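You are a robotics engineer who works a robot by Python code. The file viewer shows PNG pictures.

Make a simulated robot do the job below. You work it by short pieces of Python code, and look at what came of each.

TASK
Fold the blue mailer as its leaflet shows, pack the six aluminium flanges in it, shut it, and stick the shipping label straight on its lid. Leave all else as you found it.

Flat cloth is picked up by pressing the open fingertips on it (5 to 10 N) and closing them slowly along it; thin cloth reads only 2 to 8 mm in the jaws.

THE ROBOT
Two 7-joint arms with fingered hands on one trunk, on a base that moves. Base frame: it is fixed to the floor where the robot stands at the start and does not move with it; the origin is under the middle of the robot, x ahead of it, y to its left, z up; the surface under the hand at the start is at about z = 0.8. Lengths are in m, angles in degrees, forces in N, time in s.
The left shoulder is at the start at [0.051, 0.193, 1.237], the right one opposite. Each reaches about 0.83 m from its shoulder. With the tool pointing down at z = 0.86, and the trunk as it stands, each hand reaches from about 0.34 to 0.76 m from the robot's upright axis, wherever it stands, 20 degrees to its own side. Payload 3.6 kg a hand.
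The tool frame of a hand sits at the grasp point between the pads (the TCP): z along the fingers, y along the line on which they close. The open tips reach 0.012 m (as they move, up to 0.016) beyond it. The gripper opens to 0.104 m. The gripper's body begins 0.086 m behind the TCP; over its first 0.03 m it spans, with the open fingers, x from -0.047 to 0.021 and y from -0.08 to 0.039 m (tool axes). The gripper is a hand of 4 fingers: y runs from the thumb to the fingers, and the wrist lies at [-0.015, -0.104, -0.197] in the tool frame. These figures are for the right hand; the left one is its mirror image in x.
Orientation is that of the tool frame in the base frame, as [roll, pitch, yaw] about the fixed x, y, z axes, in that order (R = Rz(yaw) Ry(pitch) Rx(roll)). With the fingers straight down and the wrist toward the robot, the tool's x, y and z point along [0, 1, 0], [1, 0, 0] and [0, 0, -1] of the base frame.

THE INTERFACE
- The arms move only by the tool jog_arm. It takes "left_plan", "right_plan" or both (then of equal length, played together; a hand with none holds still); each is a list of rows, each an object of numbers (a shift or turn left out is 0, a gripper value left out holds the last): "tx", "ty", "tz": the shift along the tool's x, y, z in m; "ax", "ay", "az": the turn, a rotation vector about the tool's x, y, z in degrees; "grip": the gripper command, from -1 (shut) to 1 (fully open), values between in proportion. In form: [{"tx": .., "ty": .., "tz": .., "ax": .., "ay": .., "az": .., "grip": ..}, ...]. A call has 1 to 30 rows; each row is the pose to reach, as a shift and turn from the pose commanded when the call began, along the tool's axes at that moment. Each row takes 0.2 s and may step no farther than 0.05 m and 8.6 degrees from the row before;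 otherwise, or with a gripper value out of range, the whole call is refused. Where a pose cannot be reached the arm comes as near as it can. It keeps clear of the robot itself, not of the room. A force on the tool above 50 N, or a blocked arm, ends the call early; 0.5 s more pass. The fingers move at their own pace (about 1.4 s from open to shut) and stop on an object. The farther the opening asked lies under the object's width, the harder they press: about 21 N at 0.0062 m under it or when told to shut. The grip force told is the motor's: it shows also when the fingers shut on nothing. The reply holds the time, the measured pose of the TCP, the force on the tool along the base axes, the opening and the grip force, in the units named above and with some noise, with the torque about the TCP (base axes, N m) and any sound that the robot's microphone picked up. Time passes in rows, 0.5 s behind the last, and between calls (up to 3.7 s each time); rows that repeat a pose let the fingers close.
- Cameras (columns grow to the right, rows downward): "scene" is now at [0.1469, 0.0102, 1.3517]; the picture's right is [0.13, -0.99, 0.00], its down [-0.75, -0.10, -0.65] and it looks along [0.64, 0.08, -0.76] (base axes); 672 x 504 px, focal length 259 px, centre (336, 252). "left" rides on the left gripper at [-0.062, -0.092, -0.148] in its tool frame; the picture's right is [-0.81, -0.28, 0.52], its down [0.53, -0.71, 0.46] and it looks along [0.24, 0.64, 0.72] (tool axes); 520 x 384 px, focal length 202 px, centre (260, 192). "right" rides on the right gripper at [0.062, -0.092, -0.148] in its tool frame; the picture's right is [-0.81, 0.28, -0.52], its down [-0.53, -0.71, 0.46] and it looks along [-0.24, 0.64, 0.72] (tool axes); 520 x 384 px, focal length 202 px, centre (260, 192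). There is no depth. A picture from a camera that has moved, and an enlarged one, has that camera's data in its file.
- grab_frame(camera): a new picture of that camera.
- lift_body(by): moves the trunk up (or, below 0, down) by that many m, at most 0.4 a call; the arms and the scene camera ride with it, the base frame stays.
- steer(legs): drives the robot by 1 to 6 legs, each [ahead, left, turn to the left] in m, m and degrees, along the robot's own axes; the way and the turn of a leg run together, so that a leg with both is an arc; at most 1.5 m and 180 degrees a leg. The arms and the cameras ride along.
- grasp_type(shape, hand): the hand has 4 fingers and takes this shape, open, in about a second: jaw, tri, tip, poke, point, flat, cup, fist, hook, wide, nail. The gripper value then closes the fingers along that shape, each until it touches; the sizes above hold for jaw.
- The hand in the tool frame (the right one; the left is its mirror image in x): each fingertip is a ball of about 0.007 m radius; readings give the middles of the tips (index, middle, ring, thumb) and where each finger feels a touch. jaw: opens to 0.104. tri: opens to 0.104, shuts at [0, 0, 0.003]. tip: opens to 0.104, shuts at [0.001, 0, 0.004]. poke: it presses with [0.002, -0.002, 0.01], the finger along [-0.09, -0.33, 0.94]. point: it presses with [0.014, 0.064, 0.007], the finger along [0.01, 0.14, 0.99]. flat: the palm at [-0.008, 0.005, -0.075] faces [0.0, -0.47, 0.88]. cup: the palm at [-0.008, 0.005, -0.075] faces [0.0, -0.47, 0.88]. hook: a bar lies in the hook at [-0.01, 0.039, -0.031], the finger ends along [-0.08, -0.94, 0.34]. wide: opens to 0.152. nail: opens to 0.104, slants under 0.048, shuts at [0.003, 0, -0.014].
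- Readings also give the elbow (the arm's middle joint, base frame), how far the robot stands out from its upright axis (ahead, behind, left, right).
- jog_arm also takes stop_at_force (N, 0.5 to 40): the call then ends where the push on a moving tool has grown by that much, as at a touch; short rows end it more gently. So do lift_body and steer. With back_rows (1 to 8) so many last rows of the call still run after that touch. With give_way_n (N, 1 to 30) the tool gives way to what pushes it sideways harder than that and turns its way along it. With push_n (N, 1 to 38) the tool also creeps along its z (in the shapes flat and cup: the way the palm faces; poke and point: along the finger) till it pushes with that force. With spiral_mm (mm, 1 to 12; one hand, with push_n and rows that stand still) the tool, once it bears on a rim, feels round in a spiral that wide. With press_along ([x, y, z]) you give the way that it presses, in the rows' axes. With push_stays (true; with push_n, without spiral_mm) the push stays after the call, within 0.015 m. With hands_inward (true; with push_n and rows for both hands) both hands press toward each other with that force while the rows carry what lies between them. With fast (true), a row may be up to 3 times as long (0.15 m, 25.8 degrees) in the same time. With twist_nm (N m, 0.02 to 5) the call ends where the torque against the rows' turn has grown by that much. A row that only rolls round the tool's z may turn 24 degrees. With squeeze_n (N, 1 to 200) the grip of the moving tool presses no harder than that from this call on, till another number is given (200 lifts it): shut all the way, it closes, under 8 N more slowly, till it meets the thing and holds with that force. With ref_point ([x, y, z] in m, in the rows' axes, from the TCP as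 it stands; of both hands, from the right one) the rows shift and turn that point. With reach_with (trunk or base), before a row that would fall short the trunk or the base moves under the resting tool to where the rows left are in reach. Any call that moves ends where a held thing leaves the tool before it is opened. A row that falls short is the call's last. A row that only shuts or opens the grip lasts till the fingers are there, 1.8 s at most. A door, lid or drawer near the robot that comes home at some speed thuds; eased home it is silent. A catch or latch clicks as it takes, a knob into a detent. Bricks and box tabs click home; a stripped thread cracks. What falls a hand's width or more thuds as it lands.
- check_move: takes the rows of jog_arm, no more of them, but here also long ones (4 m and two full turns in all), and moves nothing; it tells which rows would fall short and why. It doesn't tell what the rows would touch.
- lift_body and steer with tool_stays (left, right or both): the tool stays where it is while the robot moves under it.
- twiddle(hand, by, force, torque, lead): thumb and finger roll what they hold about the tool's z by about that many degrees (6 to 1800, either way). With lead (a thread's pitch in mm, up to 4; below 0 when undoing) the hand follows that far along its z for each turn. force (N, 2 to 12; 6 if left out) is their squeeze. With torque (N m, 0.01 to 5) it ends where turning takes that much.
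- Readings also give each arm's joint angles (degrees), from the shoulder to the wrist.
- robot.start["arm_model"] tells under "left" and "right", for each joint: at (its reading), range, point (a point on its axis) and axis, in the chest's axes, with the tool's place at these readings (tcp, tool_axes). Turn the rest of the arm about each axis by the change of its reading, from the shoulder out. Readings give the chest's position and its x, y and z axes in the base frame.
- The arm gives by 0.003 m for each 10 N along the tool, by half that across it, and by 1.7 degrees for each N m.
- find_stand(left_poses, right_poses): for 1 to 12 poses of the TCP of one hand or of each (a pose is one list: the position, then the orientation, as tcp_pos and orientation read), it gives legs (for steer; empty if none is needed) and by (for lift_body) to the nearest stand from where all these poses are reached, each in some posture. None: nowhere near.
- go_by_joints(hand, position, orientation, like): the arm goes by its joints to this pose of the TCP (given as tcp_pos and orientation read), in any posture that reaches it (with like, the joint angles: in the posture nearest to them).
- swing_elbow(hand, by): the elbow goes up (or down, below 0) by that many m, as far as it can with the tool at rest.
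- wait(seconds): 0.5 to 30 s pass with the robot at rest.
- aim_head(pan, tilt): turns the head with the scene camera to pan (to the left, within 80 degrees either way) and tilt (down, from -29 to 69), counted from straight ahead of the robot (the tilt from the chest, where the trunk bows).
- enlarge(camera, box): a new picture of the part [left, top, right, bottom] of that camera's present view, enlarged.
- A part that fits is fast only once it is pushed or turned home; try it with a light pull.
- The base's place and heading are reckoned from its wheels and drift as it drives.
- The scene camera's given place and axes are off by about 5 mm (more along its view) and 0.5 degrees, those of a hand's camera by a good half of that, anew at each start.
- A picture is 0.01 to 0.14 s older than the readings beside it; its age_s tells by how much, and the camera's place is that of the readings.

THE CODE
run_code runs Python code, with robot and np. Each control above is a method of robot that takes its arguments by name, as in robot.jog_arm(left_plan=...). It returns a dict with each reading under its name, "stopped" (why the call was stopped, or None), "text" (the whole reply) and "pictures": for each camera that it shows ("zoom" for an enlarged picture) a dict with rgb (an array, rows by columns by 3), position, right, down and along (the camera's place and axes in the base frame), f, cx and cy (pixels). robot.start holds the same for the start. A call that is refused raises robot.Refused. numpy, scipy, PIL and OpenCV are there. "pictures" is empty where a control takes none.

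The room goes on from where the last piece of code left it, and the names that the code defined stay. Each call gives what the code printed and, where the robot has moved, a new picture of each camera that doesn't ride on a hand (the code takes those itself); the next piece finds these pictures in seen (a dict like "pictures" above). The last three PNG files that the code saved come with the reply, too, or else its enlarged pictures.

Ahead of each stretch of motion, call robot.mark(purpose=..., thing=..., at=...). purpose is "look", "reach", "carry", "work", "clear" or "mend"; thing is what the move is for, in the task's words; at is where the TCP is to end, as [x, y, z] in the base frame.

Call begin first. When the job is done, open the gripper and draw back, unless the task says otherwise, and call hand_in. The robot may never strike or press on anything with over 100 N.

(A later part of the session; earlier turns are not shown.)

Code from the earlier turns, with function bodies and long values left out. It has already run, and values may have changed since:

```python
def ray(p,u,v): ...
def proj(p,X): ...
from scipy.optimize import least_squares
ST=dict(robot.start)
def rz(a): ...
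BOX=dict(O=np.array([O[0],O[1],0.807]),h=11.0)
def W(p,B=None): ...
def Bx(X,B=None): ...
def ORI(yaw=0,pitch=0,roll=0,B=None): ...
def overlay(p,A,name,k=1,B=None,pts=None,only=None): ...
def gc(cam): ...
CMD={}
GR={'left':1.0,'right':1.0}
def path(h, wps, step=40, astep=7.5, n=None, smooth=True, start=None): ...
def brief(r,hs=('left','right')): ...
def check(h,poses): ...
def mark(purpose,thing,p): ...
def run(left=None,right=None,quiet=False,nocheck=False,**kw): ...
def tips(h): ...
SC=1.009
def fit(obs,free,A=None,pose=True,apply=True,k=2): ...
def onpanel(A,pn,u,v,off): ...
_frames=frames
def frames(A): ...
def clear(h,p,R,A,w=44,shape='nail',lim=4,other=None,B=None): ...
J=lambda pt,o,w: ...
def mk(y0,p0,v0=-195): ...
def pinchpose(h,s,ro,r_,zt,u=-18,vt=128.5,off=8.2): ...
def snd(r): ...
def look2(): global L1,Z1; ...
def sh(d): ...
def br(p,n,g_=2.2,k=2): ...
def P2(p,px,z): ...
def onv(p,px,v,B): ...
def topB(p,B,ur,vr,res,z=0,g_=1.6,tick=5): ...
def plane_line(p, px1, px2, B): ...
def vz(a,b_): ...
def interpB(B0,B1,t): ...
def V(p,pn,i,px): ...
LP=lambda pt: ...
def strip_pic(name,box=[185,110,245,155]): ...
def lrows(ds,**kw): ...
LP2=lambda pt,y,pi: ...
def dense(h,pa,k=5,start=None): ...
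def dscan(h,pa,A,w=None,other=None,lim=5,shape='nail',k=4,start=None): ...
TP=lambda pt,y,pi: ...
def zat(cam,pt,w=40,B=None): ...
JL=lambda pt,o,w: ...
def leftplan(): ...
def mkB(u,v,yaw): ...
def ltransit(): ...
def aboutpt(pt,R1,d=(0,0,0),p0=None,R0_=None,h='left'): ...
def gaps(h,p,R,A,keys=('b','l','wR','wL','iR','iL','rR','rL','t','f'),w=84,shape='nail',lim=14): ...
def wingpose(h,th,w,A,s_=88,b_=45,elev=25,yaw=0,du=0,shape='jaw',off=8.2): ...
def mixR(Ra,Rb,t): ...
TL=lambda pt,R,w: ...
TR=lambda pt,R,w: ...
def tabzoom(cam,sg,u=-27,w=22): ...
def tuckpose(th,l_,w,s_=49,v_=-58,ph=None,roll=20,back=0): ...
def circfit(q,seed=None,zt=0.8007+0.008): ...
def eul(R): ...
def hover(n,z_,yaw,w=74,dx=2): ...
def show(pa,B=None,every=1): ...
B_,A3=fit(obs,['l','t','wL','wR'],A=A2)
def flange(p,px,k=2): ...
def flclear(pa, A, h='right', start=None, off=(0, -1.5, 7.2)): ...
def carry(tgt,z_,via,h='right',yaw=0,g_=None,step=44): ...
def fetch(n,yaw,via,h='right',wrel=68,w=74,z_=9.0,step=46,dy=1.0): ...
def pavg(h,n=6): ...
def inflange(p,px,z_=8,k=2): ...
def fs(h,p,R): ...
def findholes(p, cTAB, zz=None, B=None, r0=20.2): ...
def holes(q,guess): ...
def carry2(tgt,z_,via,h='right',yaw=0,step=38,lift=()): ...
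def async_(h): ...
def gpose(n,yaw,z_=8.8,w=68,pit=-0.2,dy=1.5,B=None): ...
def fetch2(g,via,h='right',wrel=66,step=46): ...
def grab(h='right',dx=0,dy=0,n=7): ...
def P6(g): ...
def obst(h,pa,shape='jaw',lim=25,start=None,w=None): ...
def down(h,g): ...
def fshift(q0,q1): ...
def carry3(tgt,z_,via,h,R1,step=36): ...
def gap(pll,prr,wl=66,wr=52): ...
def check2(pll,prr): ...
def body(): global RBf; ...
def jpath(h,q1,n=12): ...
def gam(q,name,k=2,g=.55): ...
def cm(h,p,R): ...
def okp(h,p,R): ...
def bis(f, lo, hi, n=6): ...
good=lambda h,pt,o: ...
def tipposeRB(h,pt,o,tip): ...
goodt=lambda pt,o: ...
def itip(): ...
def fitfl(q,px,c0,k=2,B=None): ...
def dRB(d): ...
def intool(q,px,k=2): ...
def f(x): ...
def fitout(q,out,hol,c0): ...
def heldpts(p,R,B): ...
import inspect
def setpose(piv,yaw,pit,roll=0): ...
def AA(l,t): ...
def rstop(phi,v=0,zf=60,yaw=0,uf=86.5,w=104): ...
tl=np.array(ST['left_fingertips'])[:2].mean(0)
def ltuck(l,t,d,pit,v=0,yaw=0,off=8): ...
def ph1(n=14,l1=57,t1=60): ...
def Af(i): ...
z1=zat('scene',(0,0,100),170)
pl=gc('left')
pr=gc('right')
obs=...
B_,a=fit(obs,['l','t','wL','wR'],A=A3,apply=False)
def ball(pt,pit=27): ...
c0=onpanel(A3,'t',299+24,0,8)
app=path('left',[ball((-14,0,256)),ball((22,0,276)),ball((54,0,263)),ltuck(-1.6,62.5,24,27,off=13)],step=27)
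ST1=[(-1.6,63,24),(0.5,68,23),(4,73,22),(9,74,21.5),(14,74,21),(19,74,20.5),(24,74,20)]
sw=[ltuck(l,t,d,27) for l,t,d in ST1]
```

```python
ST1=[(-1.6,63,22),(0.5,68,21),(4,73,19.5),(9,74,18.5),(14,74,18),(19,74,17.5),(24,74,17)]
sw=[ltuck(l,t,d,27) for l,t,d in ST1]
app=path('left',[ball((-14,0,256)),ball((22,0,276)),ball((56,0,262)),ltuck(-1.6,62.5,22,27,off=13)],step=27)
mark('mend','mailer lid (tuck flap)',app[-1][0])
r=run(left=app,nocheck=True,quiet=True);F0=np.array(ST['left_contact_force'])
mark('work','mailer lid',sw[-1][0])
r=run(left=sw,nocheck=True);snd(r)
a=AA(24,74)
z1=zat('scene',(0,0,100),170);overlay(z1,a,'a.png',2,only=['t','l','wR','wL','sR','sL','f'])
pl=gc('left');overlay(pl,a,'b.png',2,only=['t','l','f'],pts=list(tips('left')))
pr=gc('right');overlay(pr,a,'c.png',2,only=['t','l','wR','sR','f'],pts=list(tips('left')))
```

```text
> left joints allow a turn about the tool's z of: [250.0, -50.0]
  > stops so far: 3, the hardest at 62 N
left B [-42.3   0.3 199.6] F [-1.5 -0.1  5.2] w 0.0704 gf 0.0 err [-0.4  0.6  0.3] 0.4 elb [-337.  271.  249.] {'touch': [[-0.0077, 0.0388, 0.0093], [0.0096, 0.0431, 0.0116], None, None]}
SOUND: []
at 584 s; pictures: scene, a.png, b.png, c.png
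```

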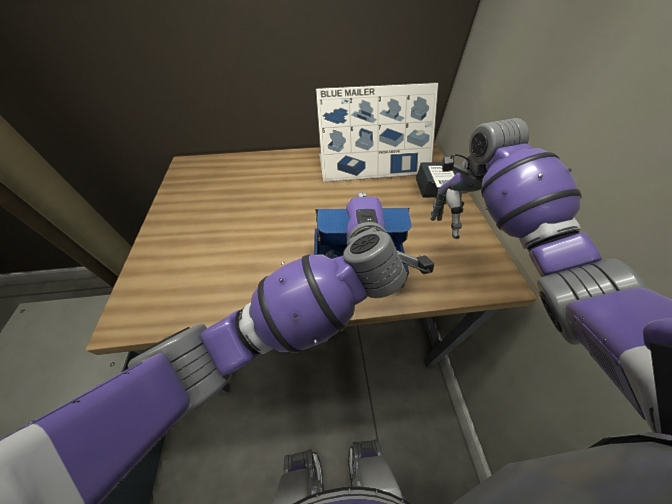

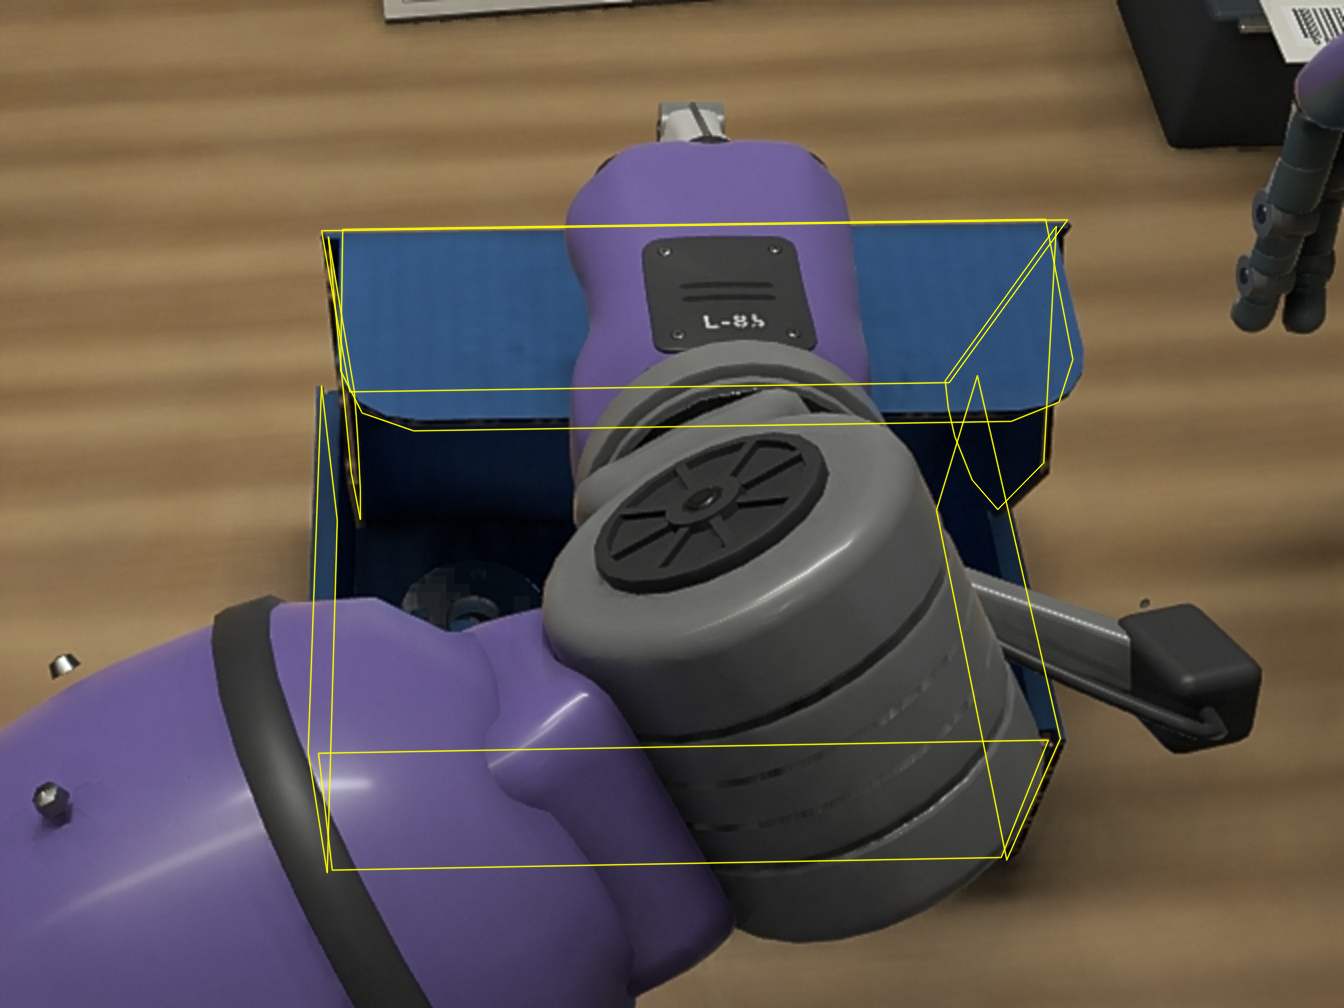

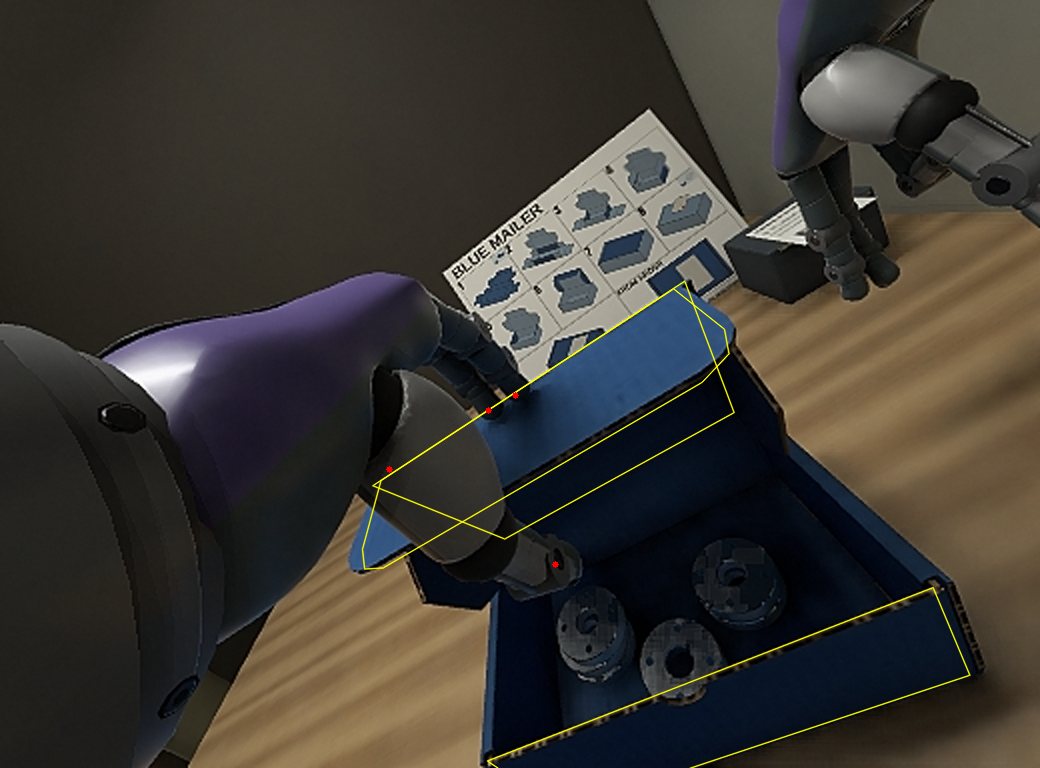

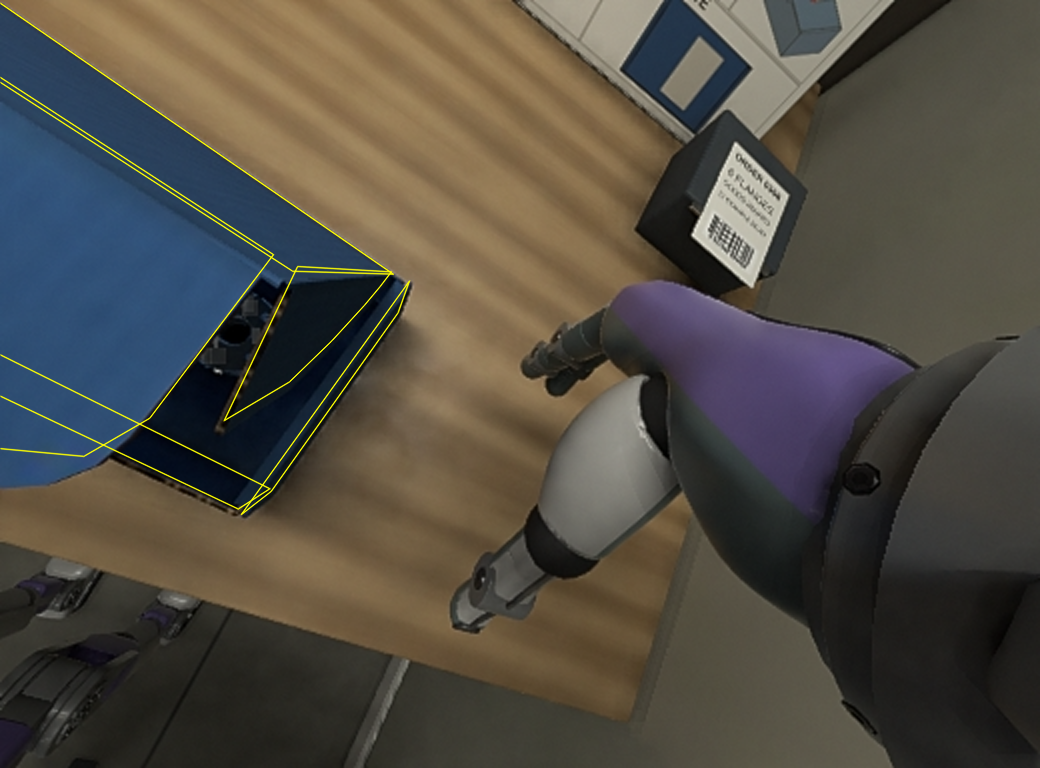

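```python
ST2=[(28,71,15),(33,71,15.5),(38.5,71,16),(44,71,16.5),(49,71,17),(53,71,17),(56,71,17),(57.5,71,17)]
pll=[ltuck(l,t,d,27) for l,t,d in ST2];ANGS=[x[:2] for x in ST2]
hov=rstop(-37,0,84,0,96,100)
prr=[(CMD['right'][0],CMD['right'][1],GR['right'])]+path('right',[(W((40,-185,152)),ORI(0,-29)),(W((56,-100,150)),ORI(0,-34)),(W((56,-35,138)),hov[1]),(hov[0],hov[1])],n=11)
res=dscan('right',prr,Af,lim=30,shape='jaw');gap(pll,prr,70,104);c=check2(pll,prr);print(c[:30])
if c.startswith('every') and min(v_[0] for v_ in res.values())>=12:
    mark('work','mailer lid',pll[-1][0])
    r=run(left=pll,right=prr,nocheck=True);snd(r)
    a=AA(57.5,71)
    z1=zat('scene',(0,0,100),170);overlay(z1,a,'a.png',2,only=['t','l','wR','wL','sR','sL','f'])
    pl=gc('left');overlay(pl,a,'b.png',2,only=['t','l','f'],pts=list(tips('left')))
    pr=gc('right');overlay(pr,a,'c.png',2,only=['t','l','b','sL','f'],pts=list(tips('right')))
    print(Bx(tips('left')).round(1),Bx(tips('right')).round(1))
```

```text
right 12 rows {'midpad/b': (15, 11.0), 'midpad/l': (15, 11.0), 'ipad/b': (16, 11.0), 'ipad/l': (16, 11.0), 'ringpad/b': (19, 11.0), 'ringpad/l': (19, 11.0), 'tpad/l': (22, 11.0), 'mid/b': (30, 11.0), 'mid/l': (30, 11.0)}
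gap [126, 134, 142, 146, 130, 116, 103, 91, 78, 68, 62, 58]
every row is in reach
left fin
  > left joints allow a turn about the tool's z of: [110.0, -40.0]
  > right joints allow a turn about the tool's z of: [20.0, -20.0]
  > stops so far: 3, the hardest at 62 N
left B [-108.4   -0.7  131.7] F [-2.   1.8  2. ] w 0.0689 gf 0.1 err [-1.8 -0.4 -1.1] 0.2 elb [-387.  284.  221.] {'touch': [[-0.0131, 0.0445, 0.0109], [0.0127, 0.0417, 0.0127], None, None]}
right B [ 51.5   0.1 121. ] F [ 0.5 -0.7  0.1] w 0.0968 gf 0.1 err [-1.1  0.1 -0.1] 0.6 elb [-193.  -96.  371.] {}
SOUND: []
[[ -69.8   -9.   146.9]
 [ -69.     8.4  147.1]
 [-138.9   23.8  178. ]
 [-145.    -0.6  110.1]] [[ 97.2   8.9  82.9]
 [ 96.6  -9.4  83.7]
 [ 78.9 -24.4 169.8]
 [  2.8   0.1 156.1]]
at 591 s; pictures: scene, a.png, b.png, c.png
```

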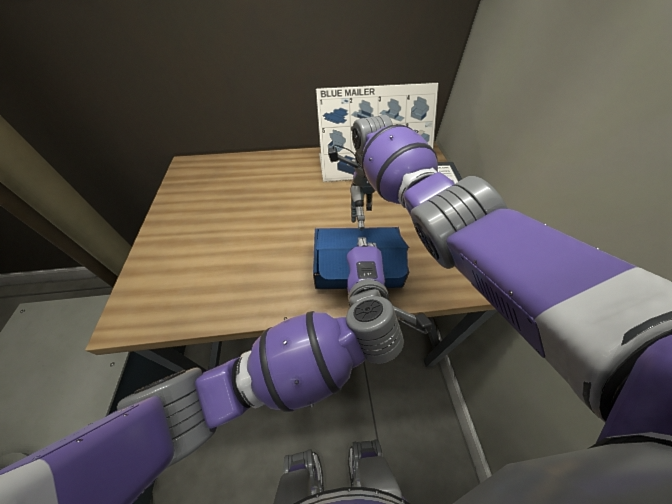

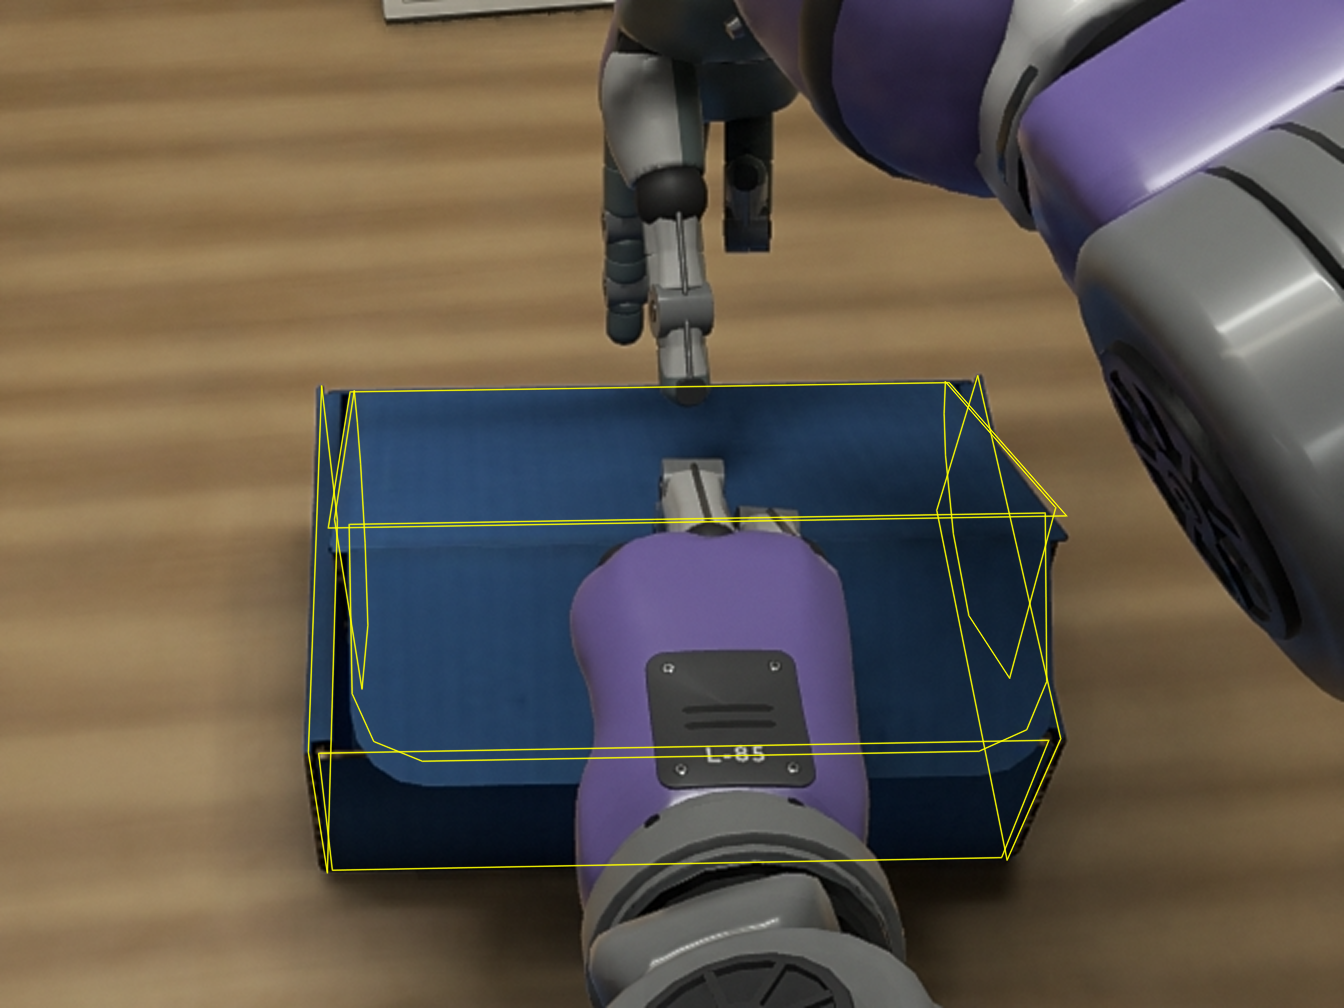

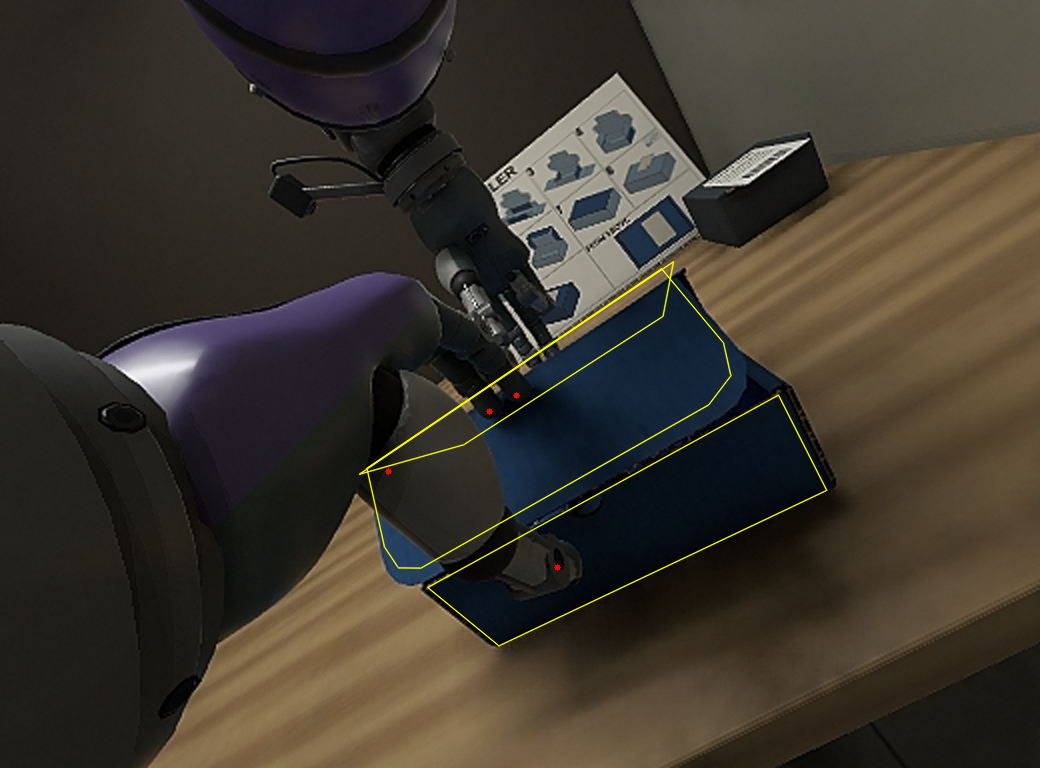

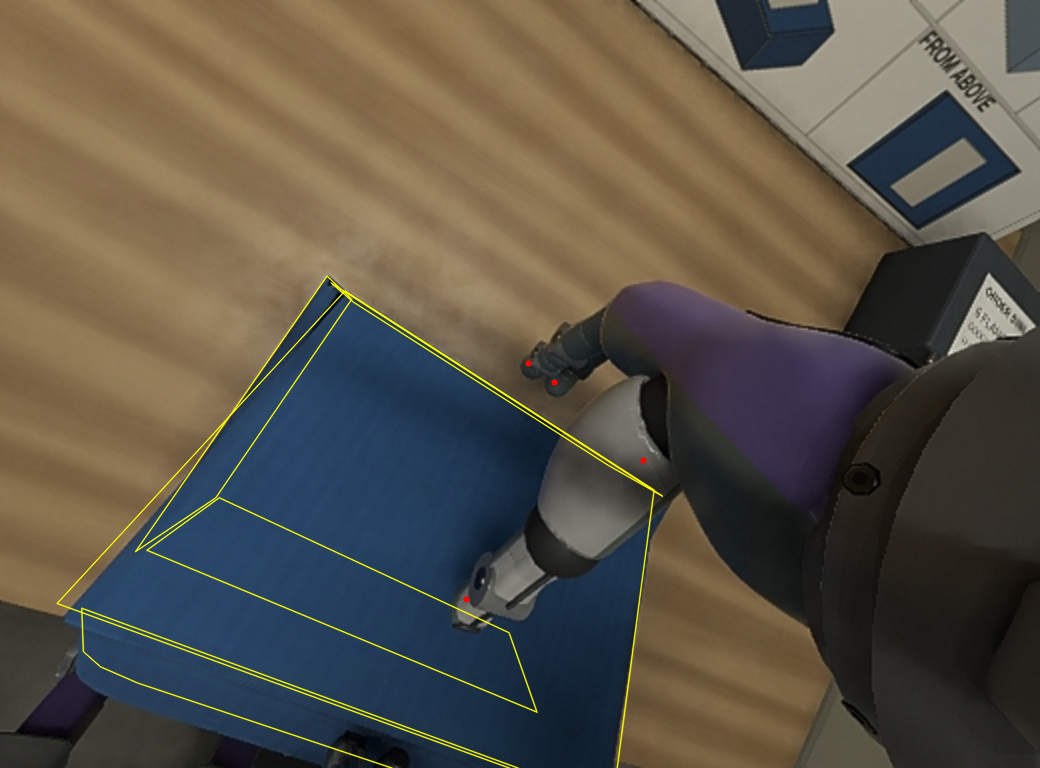

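```python
def fit2(obs,free,A,pose=False,k=2):
    A=dict(A)
    def mk(x):
        B=dict(O=BOX['O']+np.r_[x[:2]/1000,0],h=BOX['h']+x[2]) if pose else BOX
        a=dict(A);a.update({n:x[3+i] for i,n in enumerate(free)});return B,a
    def f(x):
        B,a=mk(x);T=frames(a);r=[]
        for p,pn,uv,px in obs:
            X=W(SC*(T[pn]@np.array([uv[0],uv[1],uv[2],1.]))[:3],B)
            r+=list((proj(p,X)-np.array(px)/k)*1000*((X-p['position'])@p['along'])/p['f'])
        return np.r_[r,x[:3]*1e-3,(x[3:]-np.array([A[n] for n in free]))*1e-2]
    s=least_squares(f,np.r_[0,0,0,[A[n] for n in free]].astype(float))
    B,a=mk(s.x);print('shift',np.round(Bx(B['O']),1),'h',round(B['h'],2),{n:round(float(a[n]),1) for n in free},'res',np.round(s.fun[:2*len(obs)],1))
    return B,a
obs=[(z1,'l',(299,107,-2),(329,548)),(z1,'l',(299,-107,-2),(1068,538)),(z1,'t',(368,81,-2),(412,783)),(z1,'t',(368,-81,-2),(985,775)),(pr,'l',(299,107,-2),(64,620)),(pl,'l',(299,-107,-2),(684,270))]
B_,a=fit2(obs,['l','t'],a)
Ac=a
tr=np.array(ST['right_fingertips']);print(tr,ST['right_grip_width'])
r0=robot.grab_frame(camera='right');print({k:v for k,v in r0.items() if 'finger' in k or 'grip' in k})
Tt=frames(Ac)['t'];print('ball in tuck frame',[(np.linalg.inv(Tt)@np.r_[Bx(x)/SC,1])[:3].round(1) for x in tips('left')[:2]])
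qz=zat('left',(-77,-100,85),70);overlay(qz,Ac,'a.png',2,only=['t','f','sR'])
qz=zat('right',(78,40,72),90);overlay(qz,Ac,'b.png',2,only=['l','b'])
```

```text
shift [0. 0. 0.] h 5.3 {'l': 60.5, 't': 60.9} res [-0.  -0.5 -1.  -1.2  3.   1.2  0.4  0.5  0.2 -5.3 -1.9  0.5]
[[ 0.0091  0.0594  0.0034]
 [-0.0092  0.0585  0.0032]
 [-0.0247 -0.0069 -0.0554]
 [-0.0002 -0.06    0.0007]] 0.0968
{}
ball in tuck frame [array([312.8,  -8.9, -10.1]), array([312. ,   8.3,  -9.9])]
at 594 s; pictures: a.png, b.png
```

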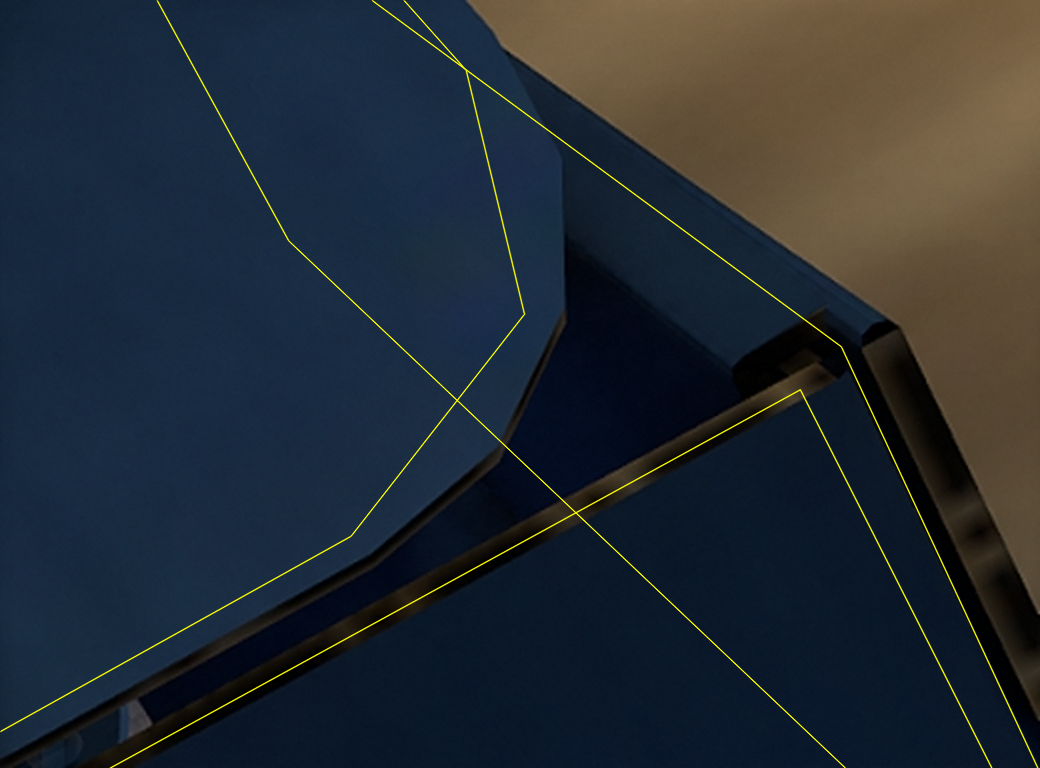

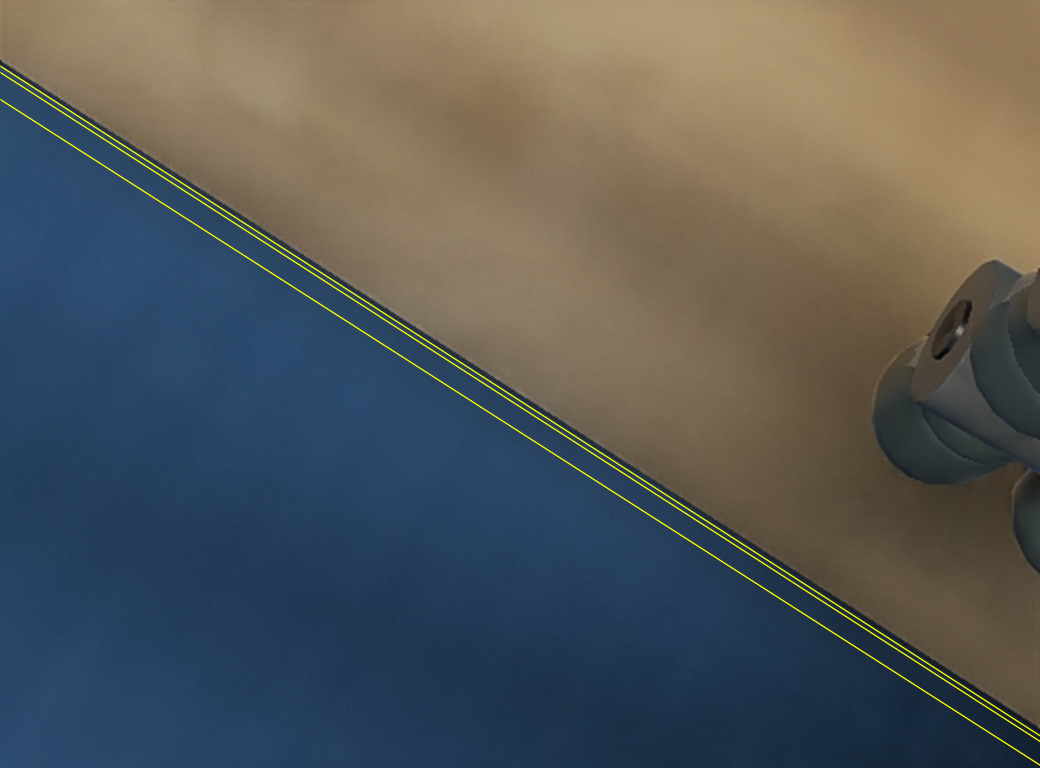

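```python
tf=tr[:2].mean(0);tt=tr[3]
def rlid(l,zf=62,uf=85.8,off=8.3):
    Ti=np.linalg.inv(frames(AA(l,90))['l'])
    def pose(phi): R=ORI(0,phi);return W((uf,0,zf))-R@tf,R
    def f(phi): p,R=pose(phi);return -(Ti@np.r_[Bx(p+R@tt)/SC,1])[2]*SC-1-off
    from scipy.optimize import brentq
    phi=brentq(f,-60,10);p,R=pose(phi);return (p,R,GR['right']),phi
for l in (59,65,70,80,90):
    x,phi=rlid(l);print(l,round(phi,1),Bx(x[0]).round(1),Bx(x[0]+x[1]@tt).round(1),okp('right',x[0],x[1]))
xR,phi=rlid(59.3,63)
prr=path('right',[(xR[0]+rz(BOX['h'])@np.array([4,0,5])/1000,xR[1]),xR],n=4)
S3=[(59.5,61,20,13,27),(59.3,60,33,13,29),(59.3,60,45,11,31),(59.3,66,46,8.6,33),(59.3,74,45,8.6,35),(59.3,82,44,8.6,37),(59.3,90,42.5,8.6,39),(59.3,97,41,8.6,40),(59.3,102,40,8.6,41),(59.3,105,39.5,8.6,42)]
pll=[ltuck(l,t,d,pit,off=o) for l,t,d,o,pit in S3]
for (l,t,d,o,pit),x in zip(S3,pll): print(Bx(x[0]+x[1]@tl).round(1),clear('left',x[0],x[1],AA(l,t),70,'jaw',10),onpanel(AA(l,t),'t',368,0,1).round(1))
hold=[(CMD['left'][0],CMD['left'][1],GR['left'])]*4
gap(hold+pll,prr,70,104);print(check2(hold+pll,prr)[:100])
```

```text
59 -36.2 [40.2  0.  99.4] [ -8.7  -0.2 134.3] OK
65 -30.8 [36.9  0.  95.1] [-15.   -0.1 125.2] OK
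70 -26.4 [34.5  0.1 91.1] [-19.6  -0.1 117.2] OK
80 -17.4 [30.5  0.1 82.7] [-27.   -0.2 100. ] OK
90 -8.2 [27.9  0.  73.7] [-31.6  -0.2  81.5] OK
[-75.8   0.  149.3] {'midpad/t': 6, 'ringpad/t': 10, 'ipad/t': 5} [-112.     0.   113.6]
[-86.9   0.  143.8] {'midpad/t': 6, 'ringpad/t': 10, 'ipad/t': 5} [-112.5    0.   115.3]
[-96.5   0.  136. ] {'midpad/t': 4, 'ringpad/t': 8, 'ipad/t': 3} [-112.5    0.   115.3]
[-94.3   0.  128.8] {'midpad/t': 1, 'ringpad/t': 6, 'ipad/t': 1} [-108.6    0.   109.1]
[-90.3  -0.  123.8] {'midpad/t': 1, 'ringpad/t': 5, 'ipad/t': 1} [-102.5    0.   101.6]
[-85.8  -0.  119.5] {'midpad/t': 1, 'ringpad/t': 5, 'ipad/t': 1} [-95.4   0.   94.9]
[-80.6  -0.  116.3] {'midpad/t': 1, 'ringpad/t': 5, 'ipad/t': 1} [-87.5   0.   89.4]
[-75.8   0.  114.4] {'midpad/t': 1, 'ringpad/t': 5, 'ipad/t': 1} [-79.9   0.   85.4]
[-72.4  -0.  113.4] {'midpad/t': 1, 'ringpad/t': 5, 'ipad/t': 1} [-74.3   0.   83.2]
[-70.3  -0.  112.8] {'midpad/t': 1, 'ringpad/t': 5, 'ipad/t': 1} [-70.8   0.   82.1]
gap [54, 51, 48, 46, 54, 64, 72, 70, 67, 63, 59, 54, 51, 50]
every row is in reach
left fingertips at the last pose, as now bent (base frame): [[0.456, 0.14, 0.9
at 597 s; pictures: scene
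```

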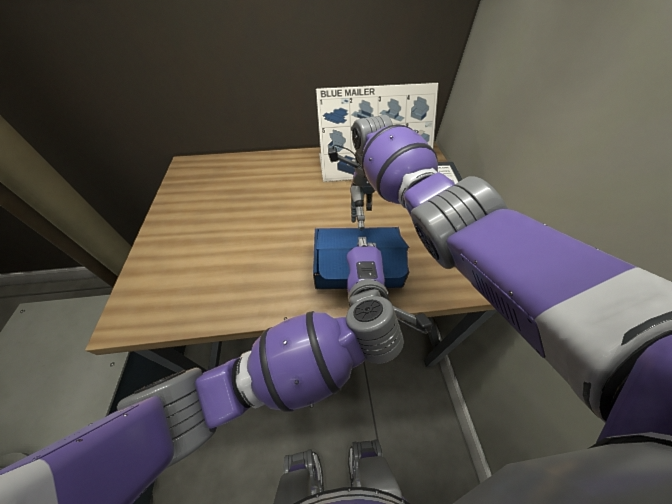

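```python
mark('reach','mailer lid',xR[0])
r=run(right=prr,nocheck=True);Fr0=np.array(ST['right_contact_force'])
if np.linalg.norm(Fr0)<6 and not r['stopped']:
    mark('work','mailer lid (tuck flap)',pll[7][0])
    r=run(left=pll[:8],nocheck=True);snd(r);brief(r,['right'])
    a=AA(59.3,97)
    z1=zat('scene',(0,0,100),140);overlay(z1,a,'a.png',2,only=['t','l','sR','sL','f'])
    pl=zat('left',(-70,-60,90),170);overlay(pl,a,'b.png',2,only=['t','l','f'],pts=list(tips('left')))
    pr=gc('right');overlay(pr,a,'c.png',2,only=['t','l','b','sL','f'],pts=list(tips('right')))
    print(Bx(tips('left')).round(1),Bx(tips('right')).round(1))
```

```text
> right joints allow a turn about the tool's z of: [30.0, -30.0]
  > stops so far: 3, the hardest at 62 N
right B [38.2 -1.  99.6] F [ 0.2 -0.3  0.1] w 0.0968 gf 0.1 err [-1.5 -1.1 -0.3] 0.4 elb [-208. -103.  339.] {}
  > left joints allow a turn about the tool's z of: [130.0, -30.0]
  > stops so far: 3, the hardest at 62 N
left B [-111.8   -0.4   90.5] F [-3.7 -0.3  2. ] w 0.0698 gf 0.0 err [-1.6 -0.1  0.1] 0.3 elb [-403.  286.  213.] {'touch': [[-0.0055, 0.0441, 0.0121], None, None, None]}
SOUND: []
  > left joints allow a turn about the tool's z of: [130.0, -30.0]
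  > stops so far: 3, the hardest at 62 N
right B [ 38.2  -0.9 100. ] F [1.4 0.3 0.2] w 0.0975 gf 0.0 err [-1.5 -1.   0.1] 0.4 elb [-207. -102.  341.] {'touch': [[0.0089, 0.0541, 0.0062], [-0.0087, 0.0548, 0.0069], None, None]}
[[ -79.1   -9.9  112.1]
 [ -77.     8.6  115.2]
 [-152.2   24.2  128.4]
 [-142.4   -0.4   61. ]] [[ 84.9   7.9  63. ]
 [ 84.2  -9.7  61.8]
 [ 64.5 -25.5 149.3]
 [-11.7  -0.5 134.1]]
at 602 s; pictures: scene, a.png, b.png, c.png
```

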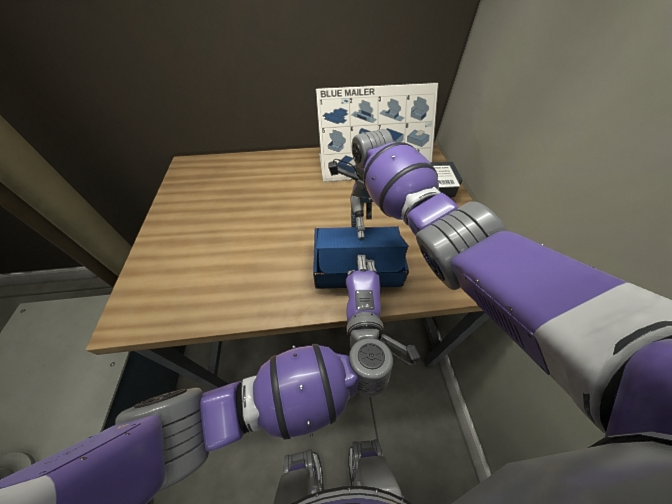

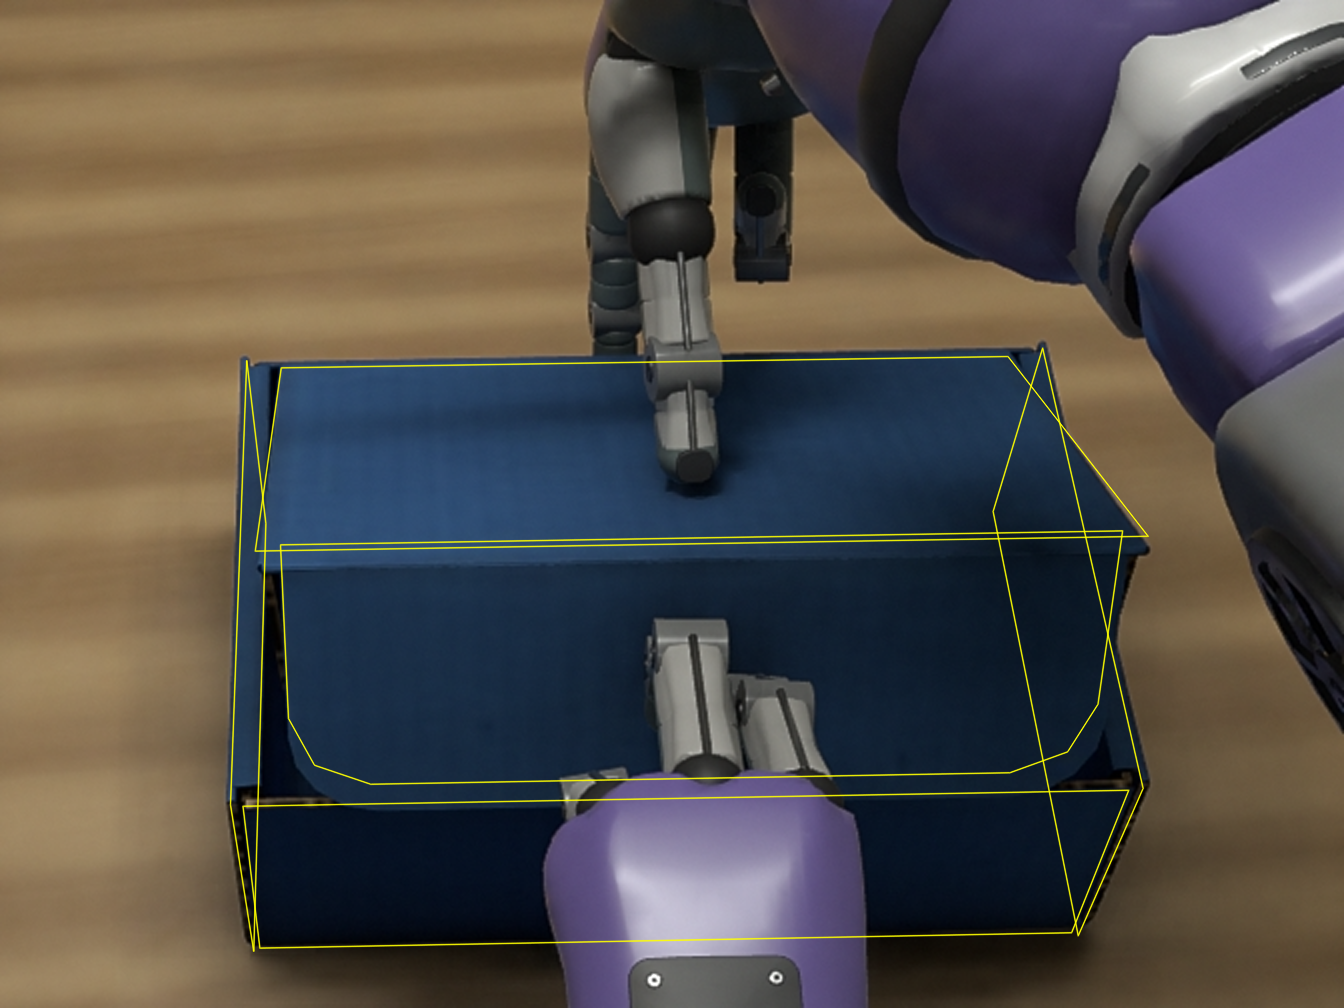

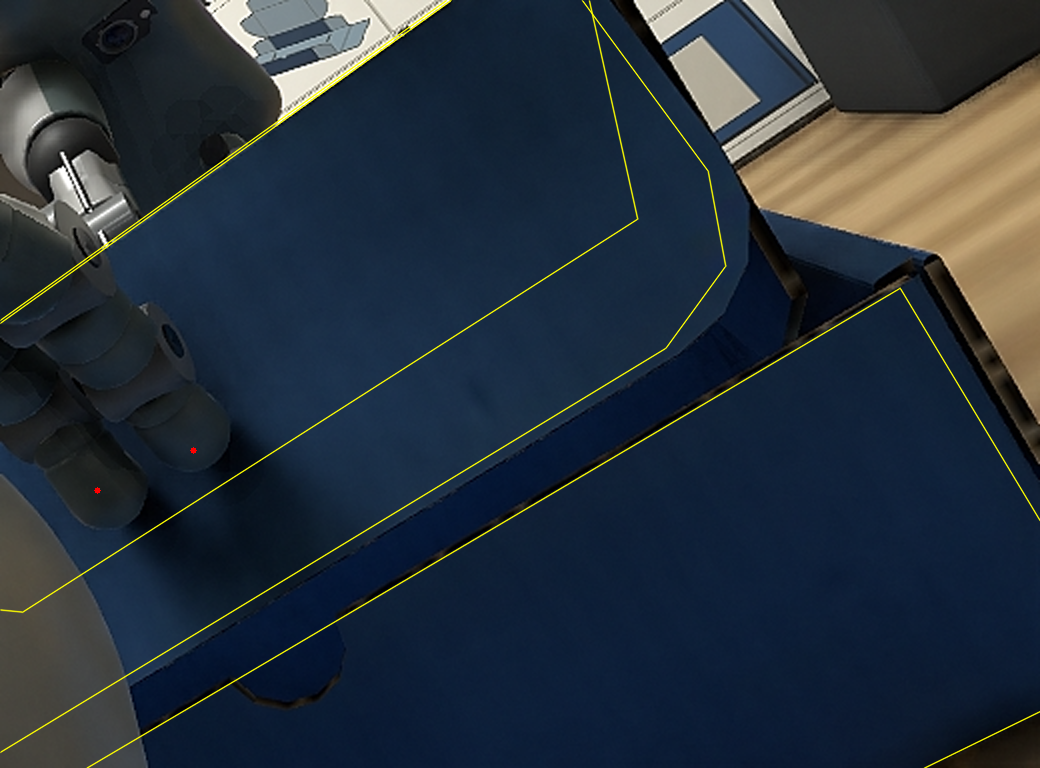

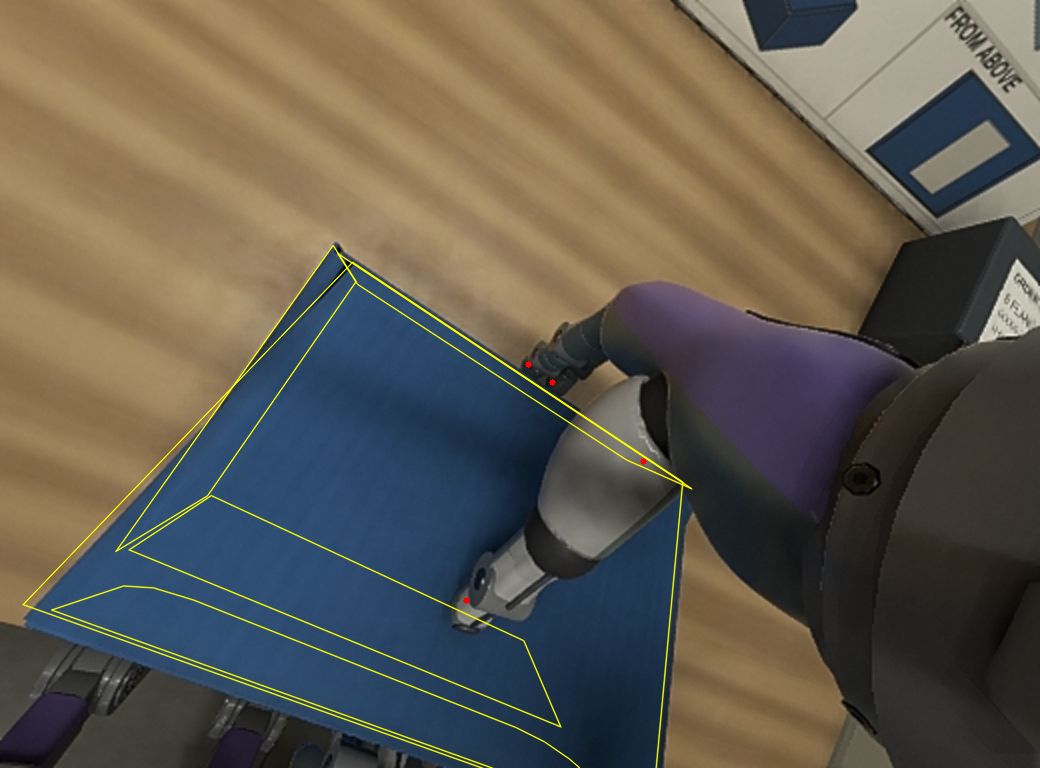

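```python
def line_uz(views,v=-50,k=2):
    A_=[];b_=[]
    for p,a_,c_ in views:
        o,d1=ray(p,a_[0]/k,a_[1]/k);o,d2=ray(p,c_[0]/k,c_[1]/k);n=np.cross(d1,d2);n/=np.linalg.norm(n);n=n@rz(BOX['h']);o=Bx(o)
        A_.append([n[0],n[2]]);b_.append(n@o-n[1]*v)
    return np.linalg.lstsq(np.array(A_),np.array(b_),rcond=None)[0].round(1)
zs=zat('scene',(-78,-75,78),36);gam(zs,'a.png',2,.6)
zl=zat('left',(-78,-75,78),70);gam(zl,'b.png',2,.6)
print('tip',line_uz([(pl,(130,688),(668,358)),(z1,(370,809),(990,797))]))
print('wall',line_uz([(pl,(142,732),(790,349)),(z1,(245,805),(1130,784))]))
obs=[(z1,'l',(299,107,-2),(259,568)),(z1,'l',(299,-107,-2),(1149,550)),(pr,'l',(299,107,-2),(24,622)),(z1,'f',(-150.5,114,-1),(245,802)),(z1,'f',(-150.5,-114,-1),(1131,781)),(pl,'f',(-150.5,-114,-1),(917,271)),(pr,'sL',(77,192.5,-1),(337,242))]
B_,a=fit2(obs,['l'],a,pose=True)
```

```text
tip [-85.8  85.3]
wall [-75.3  73.3]
shift [ 0.3 -0.9  0. ] h 5.69 {'l': 61.4} res [ 0.5 -0.6  0.5 -1.1  2.5 -3.8  0.8  2.3  0.8  2.3 -1.3  1.8 -2.6  1.5]
at 605 s; pictures: a.png, b.png
```

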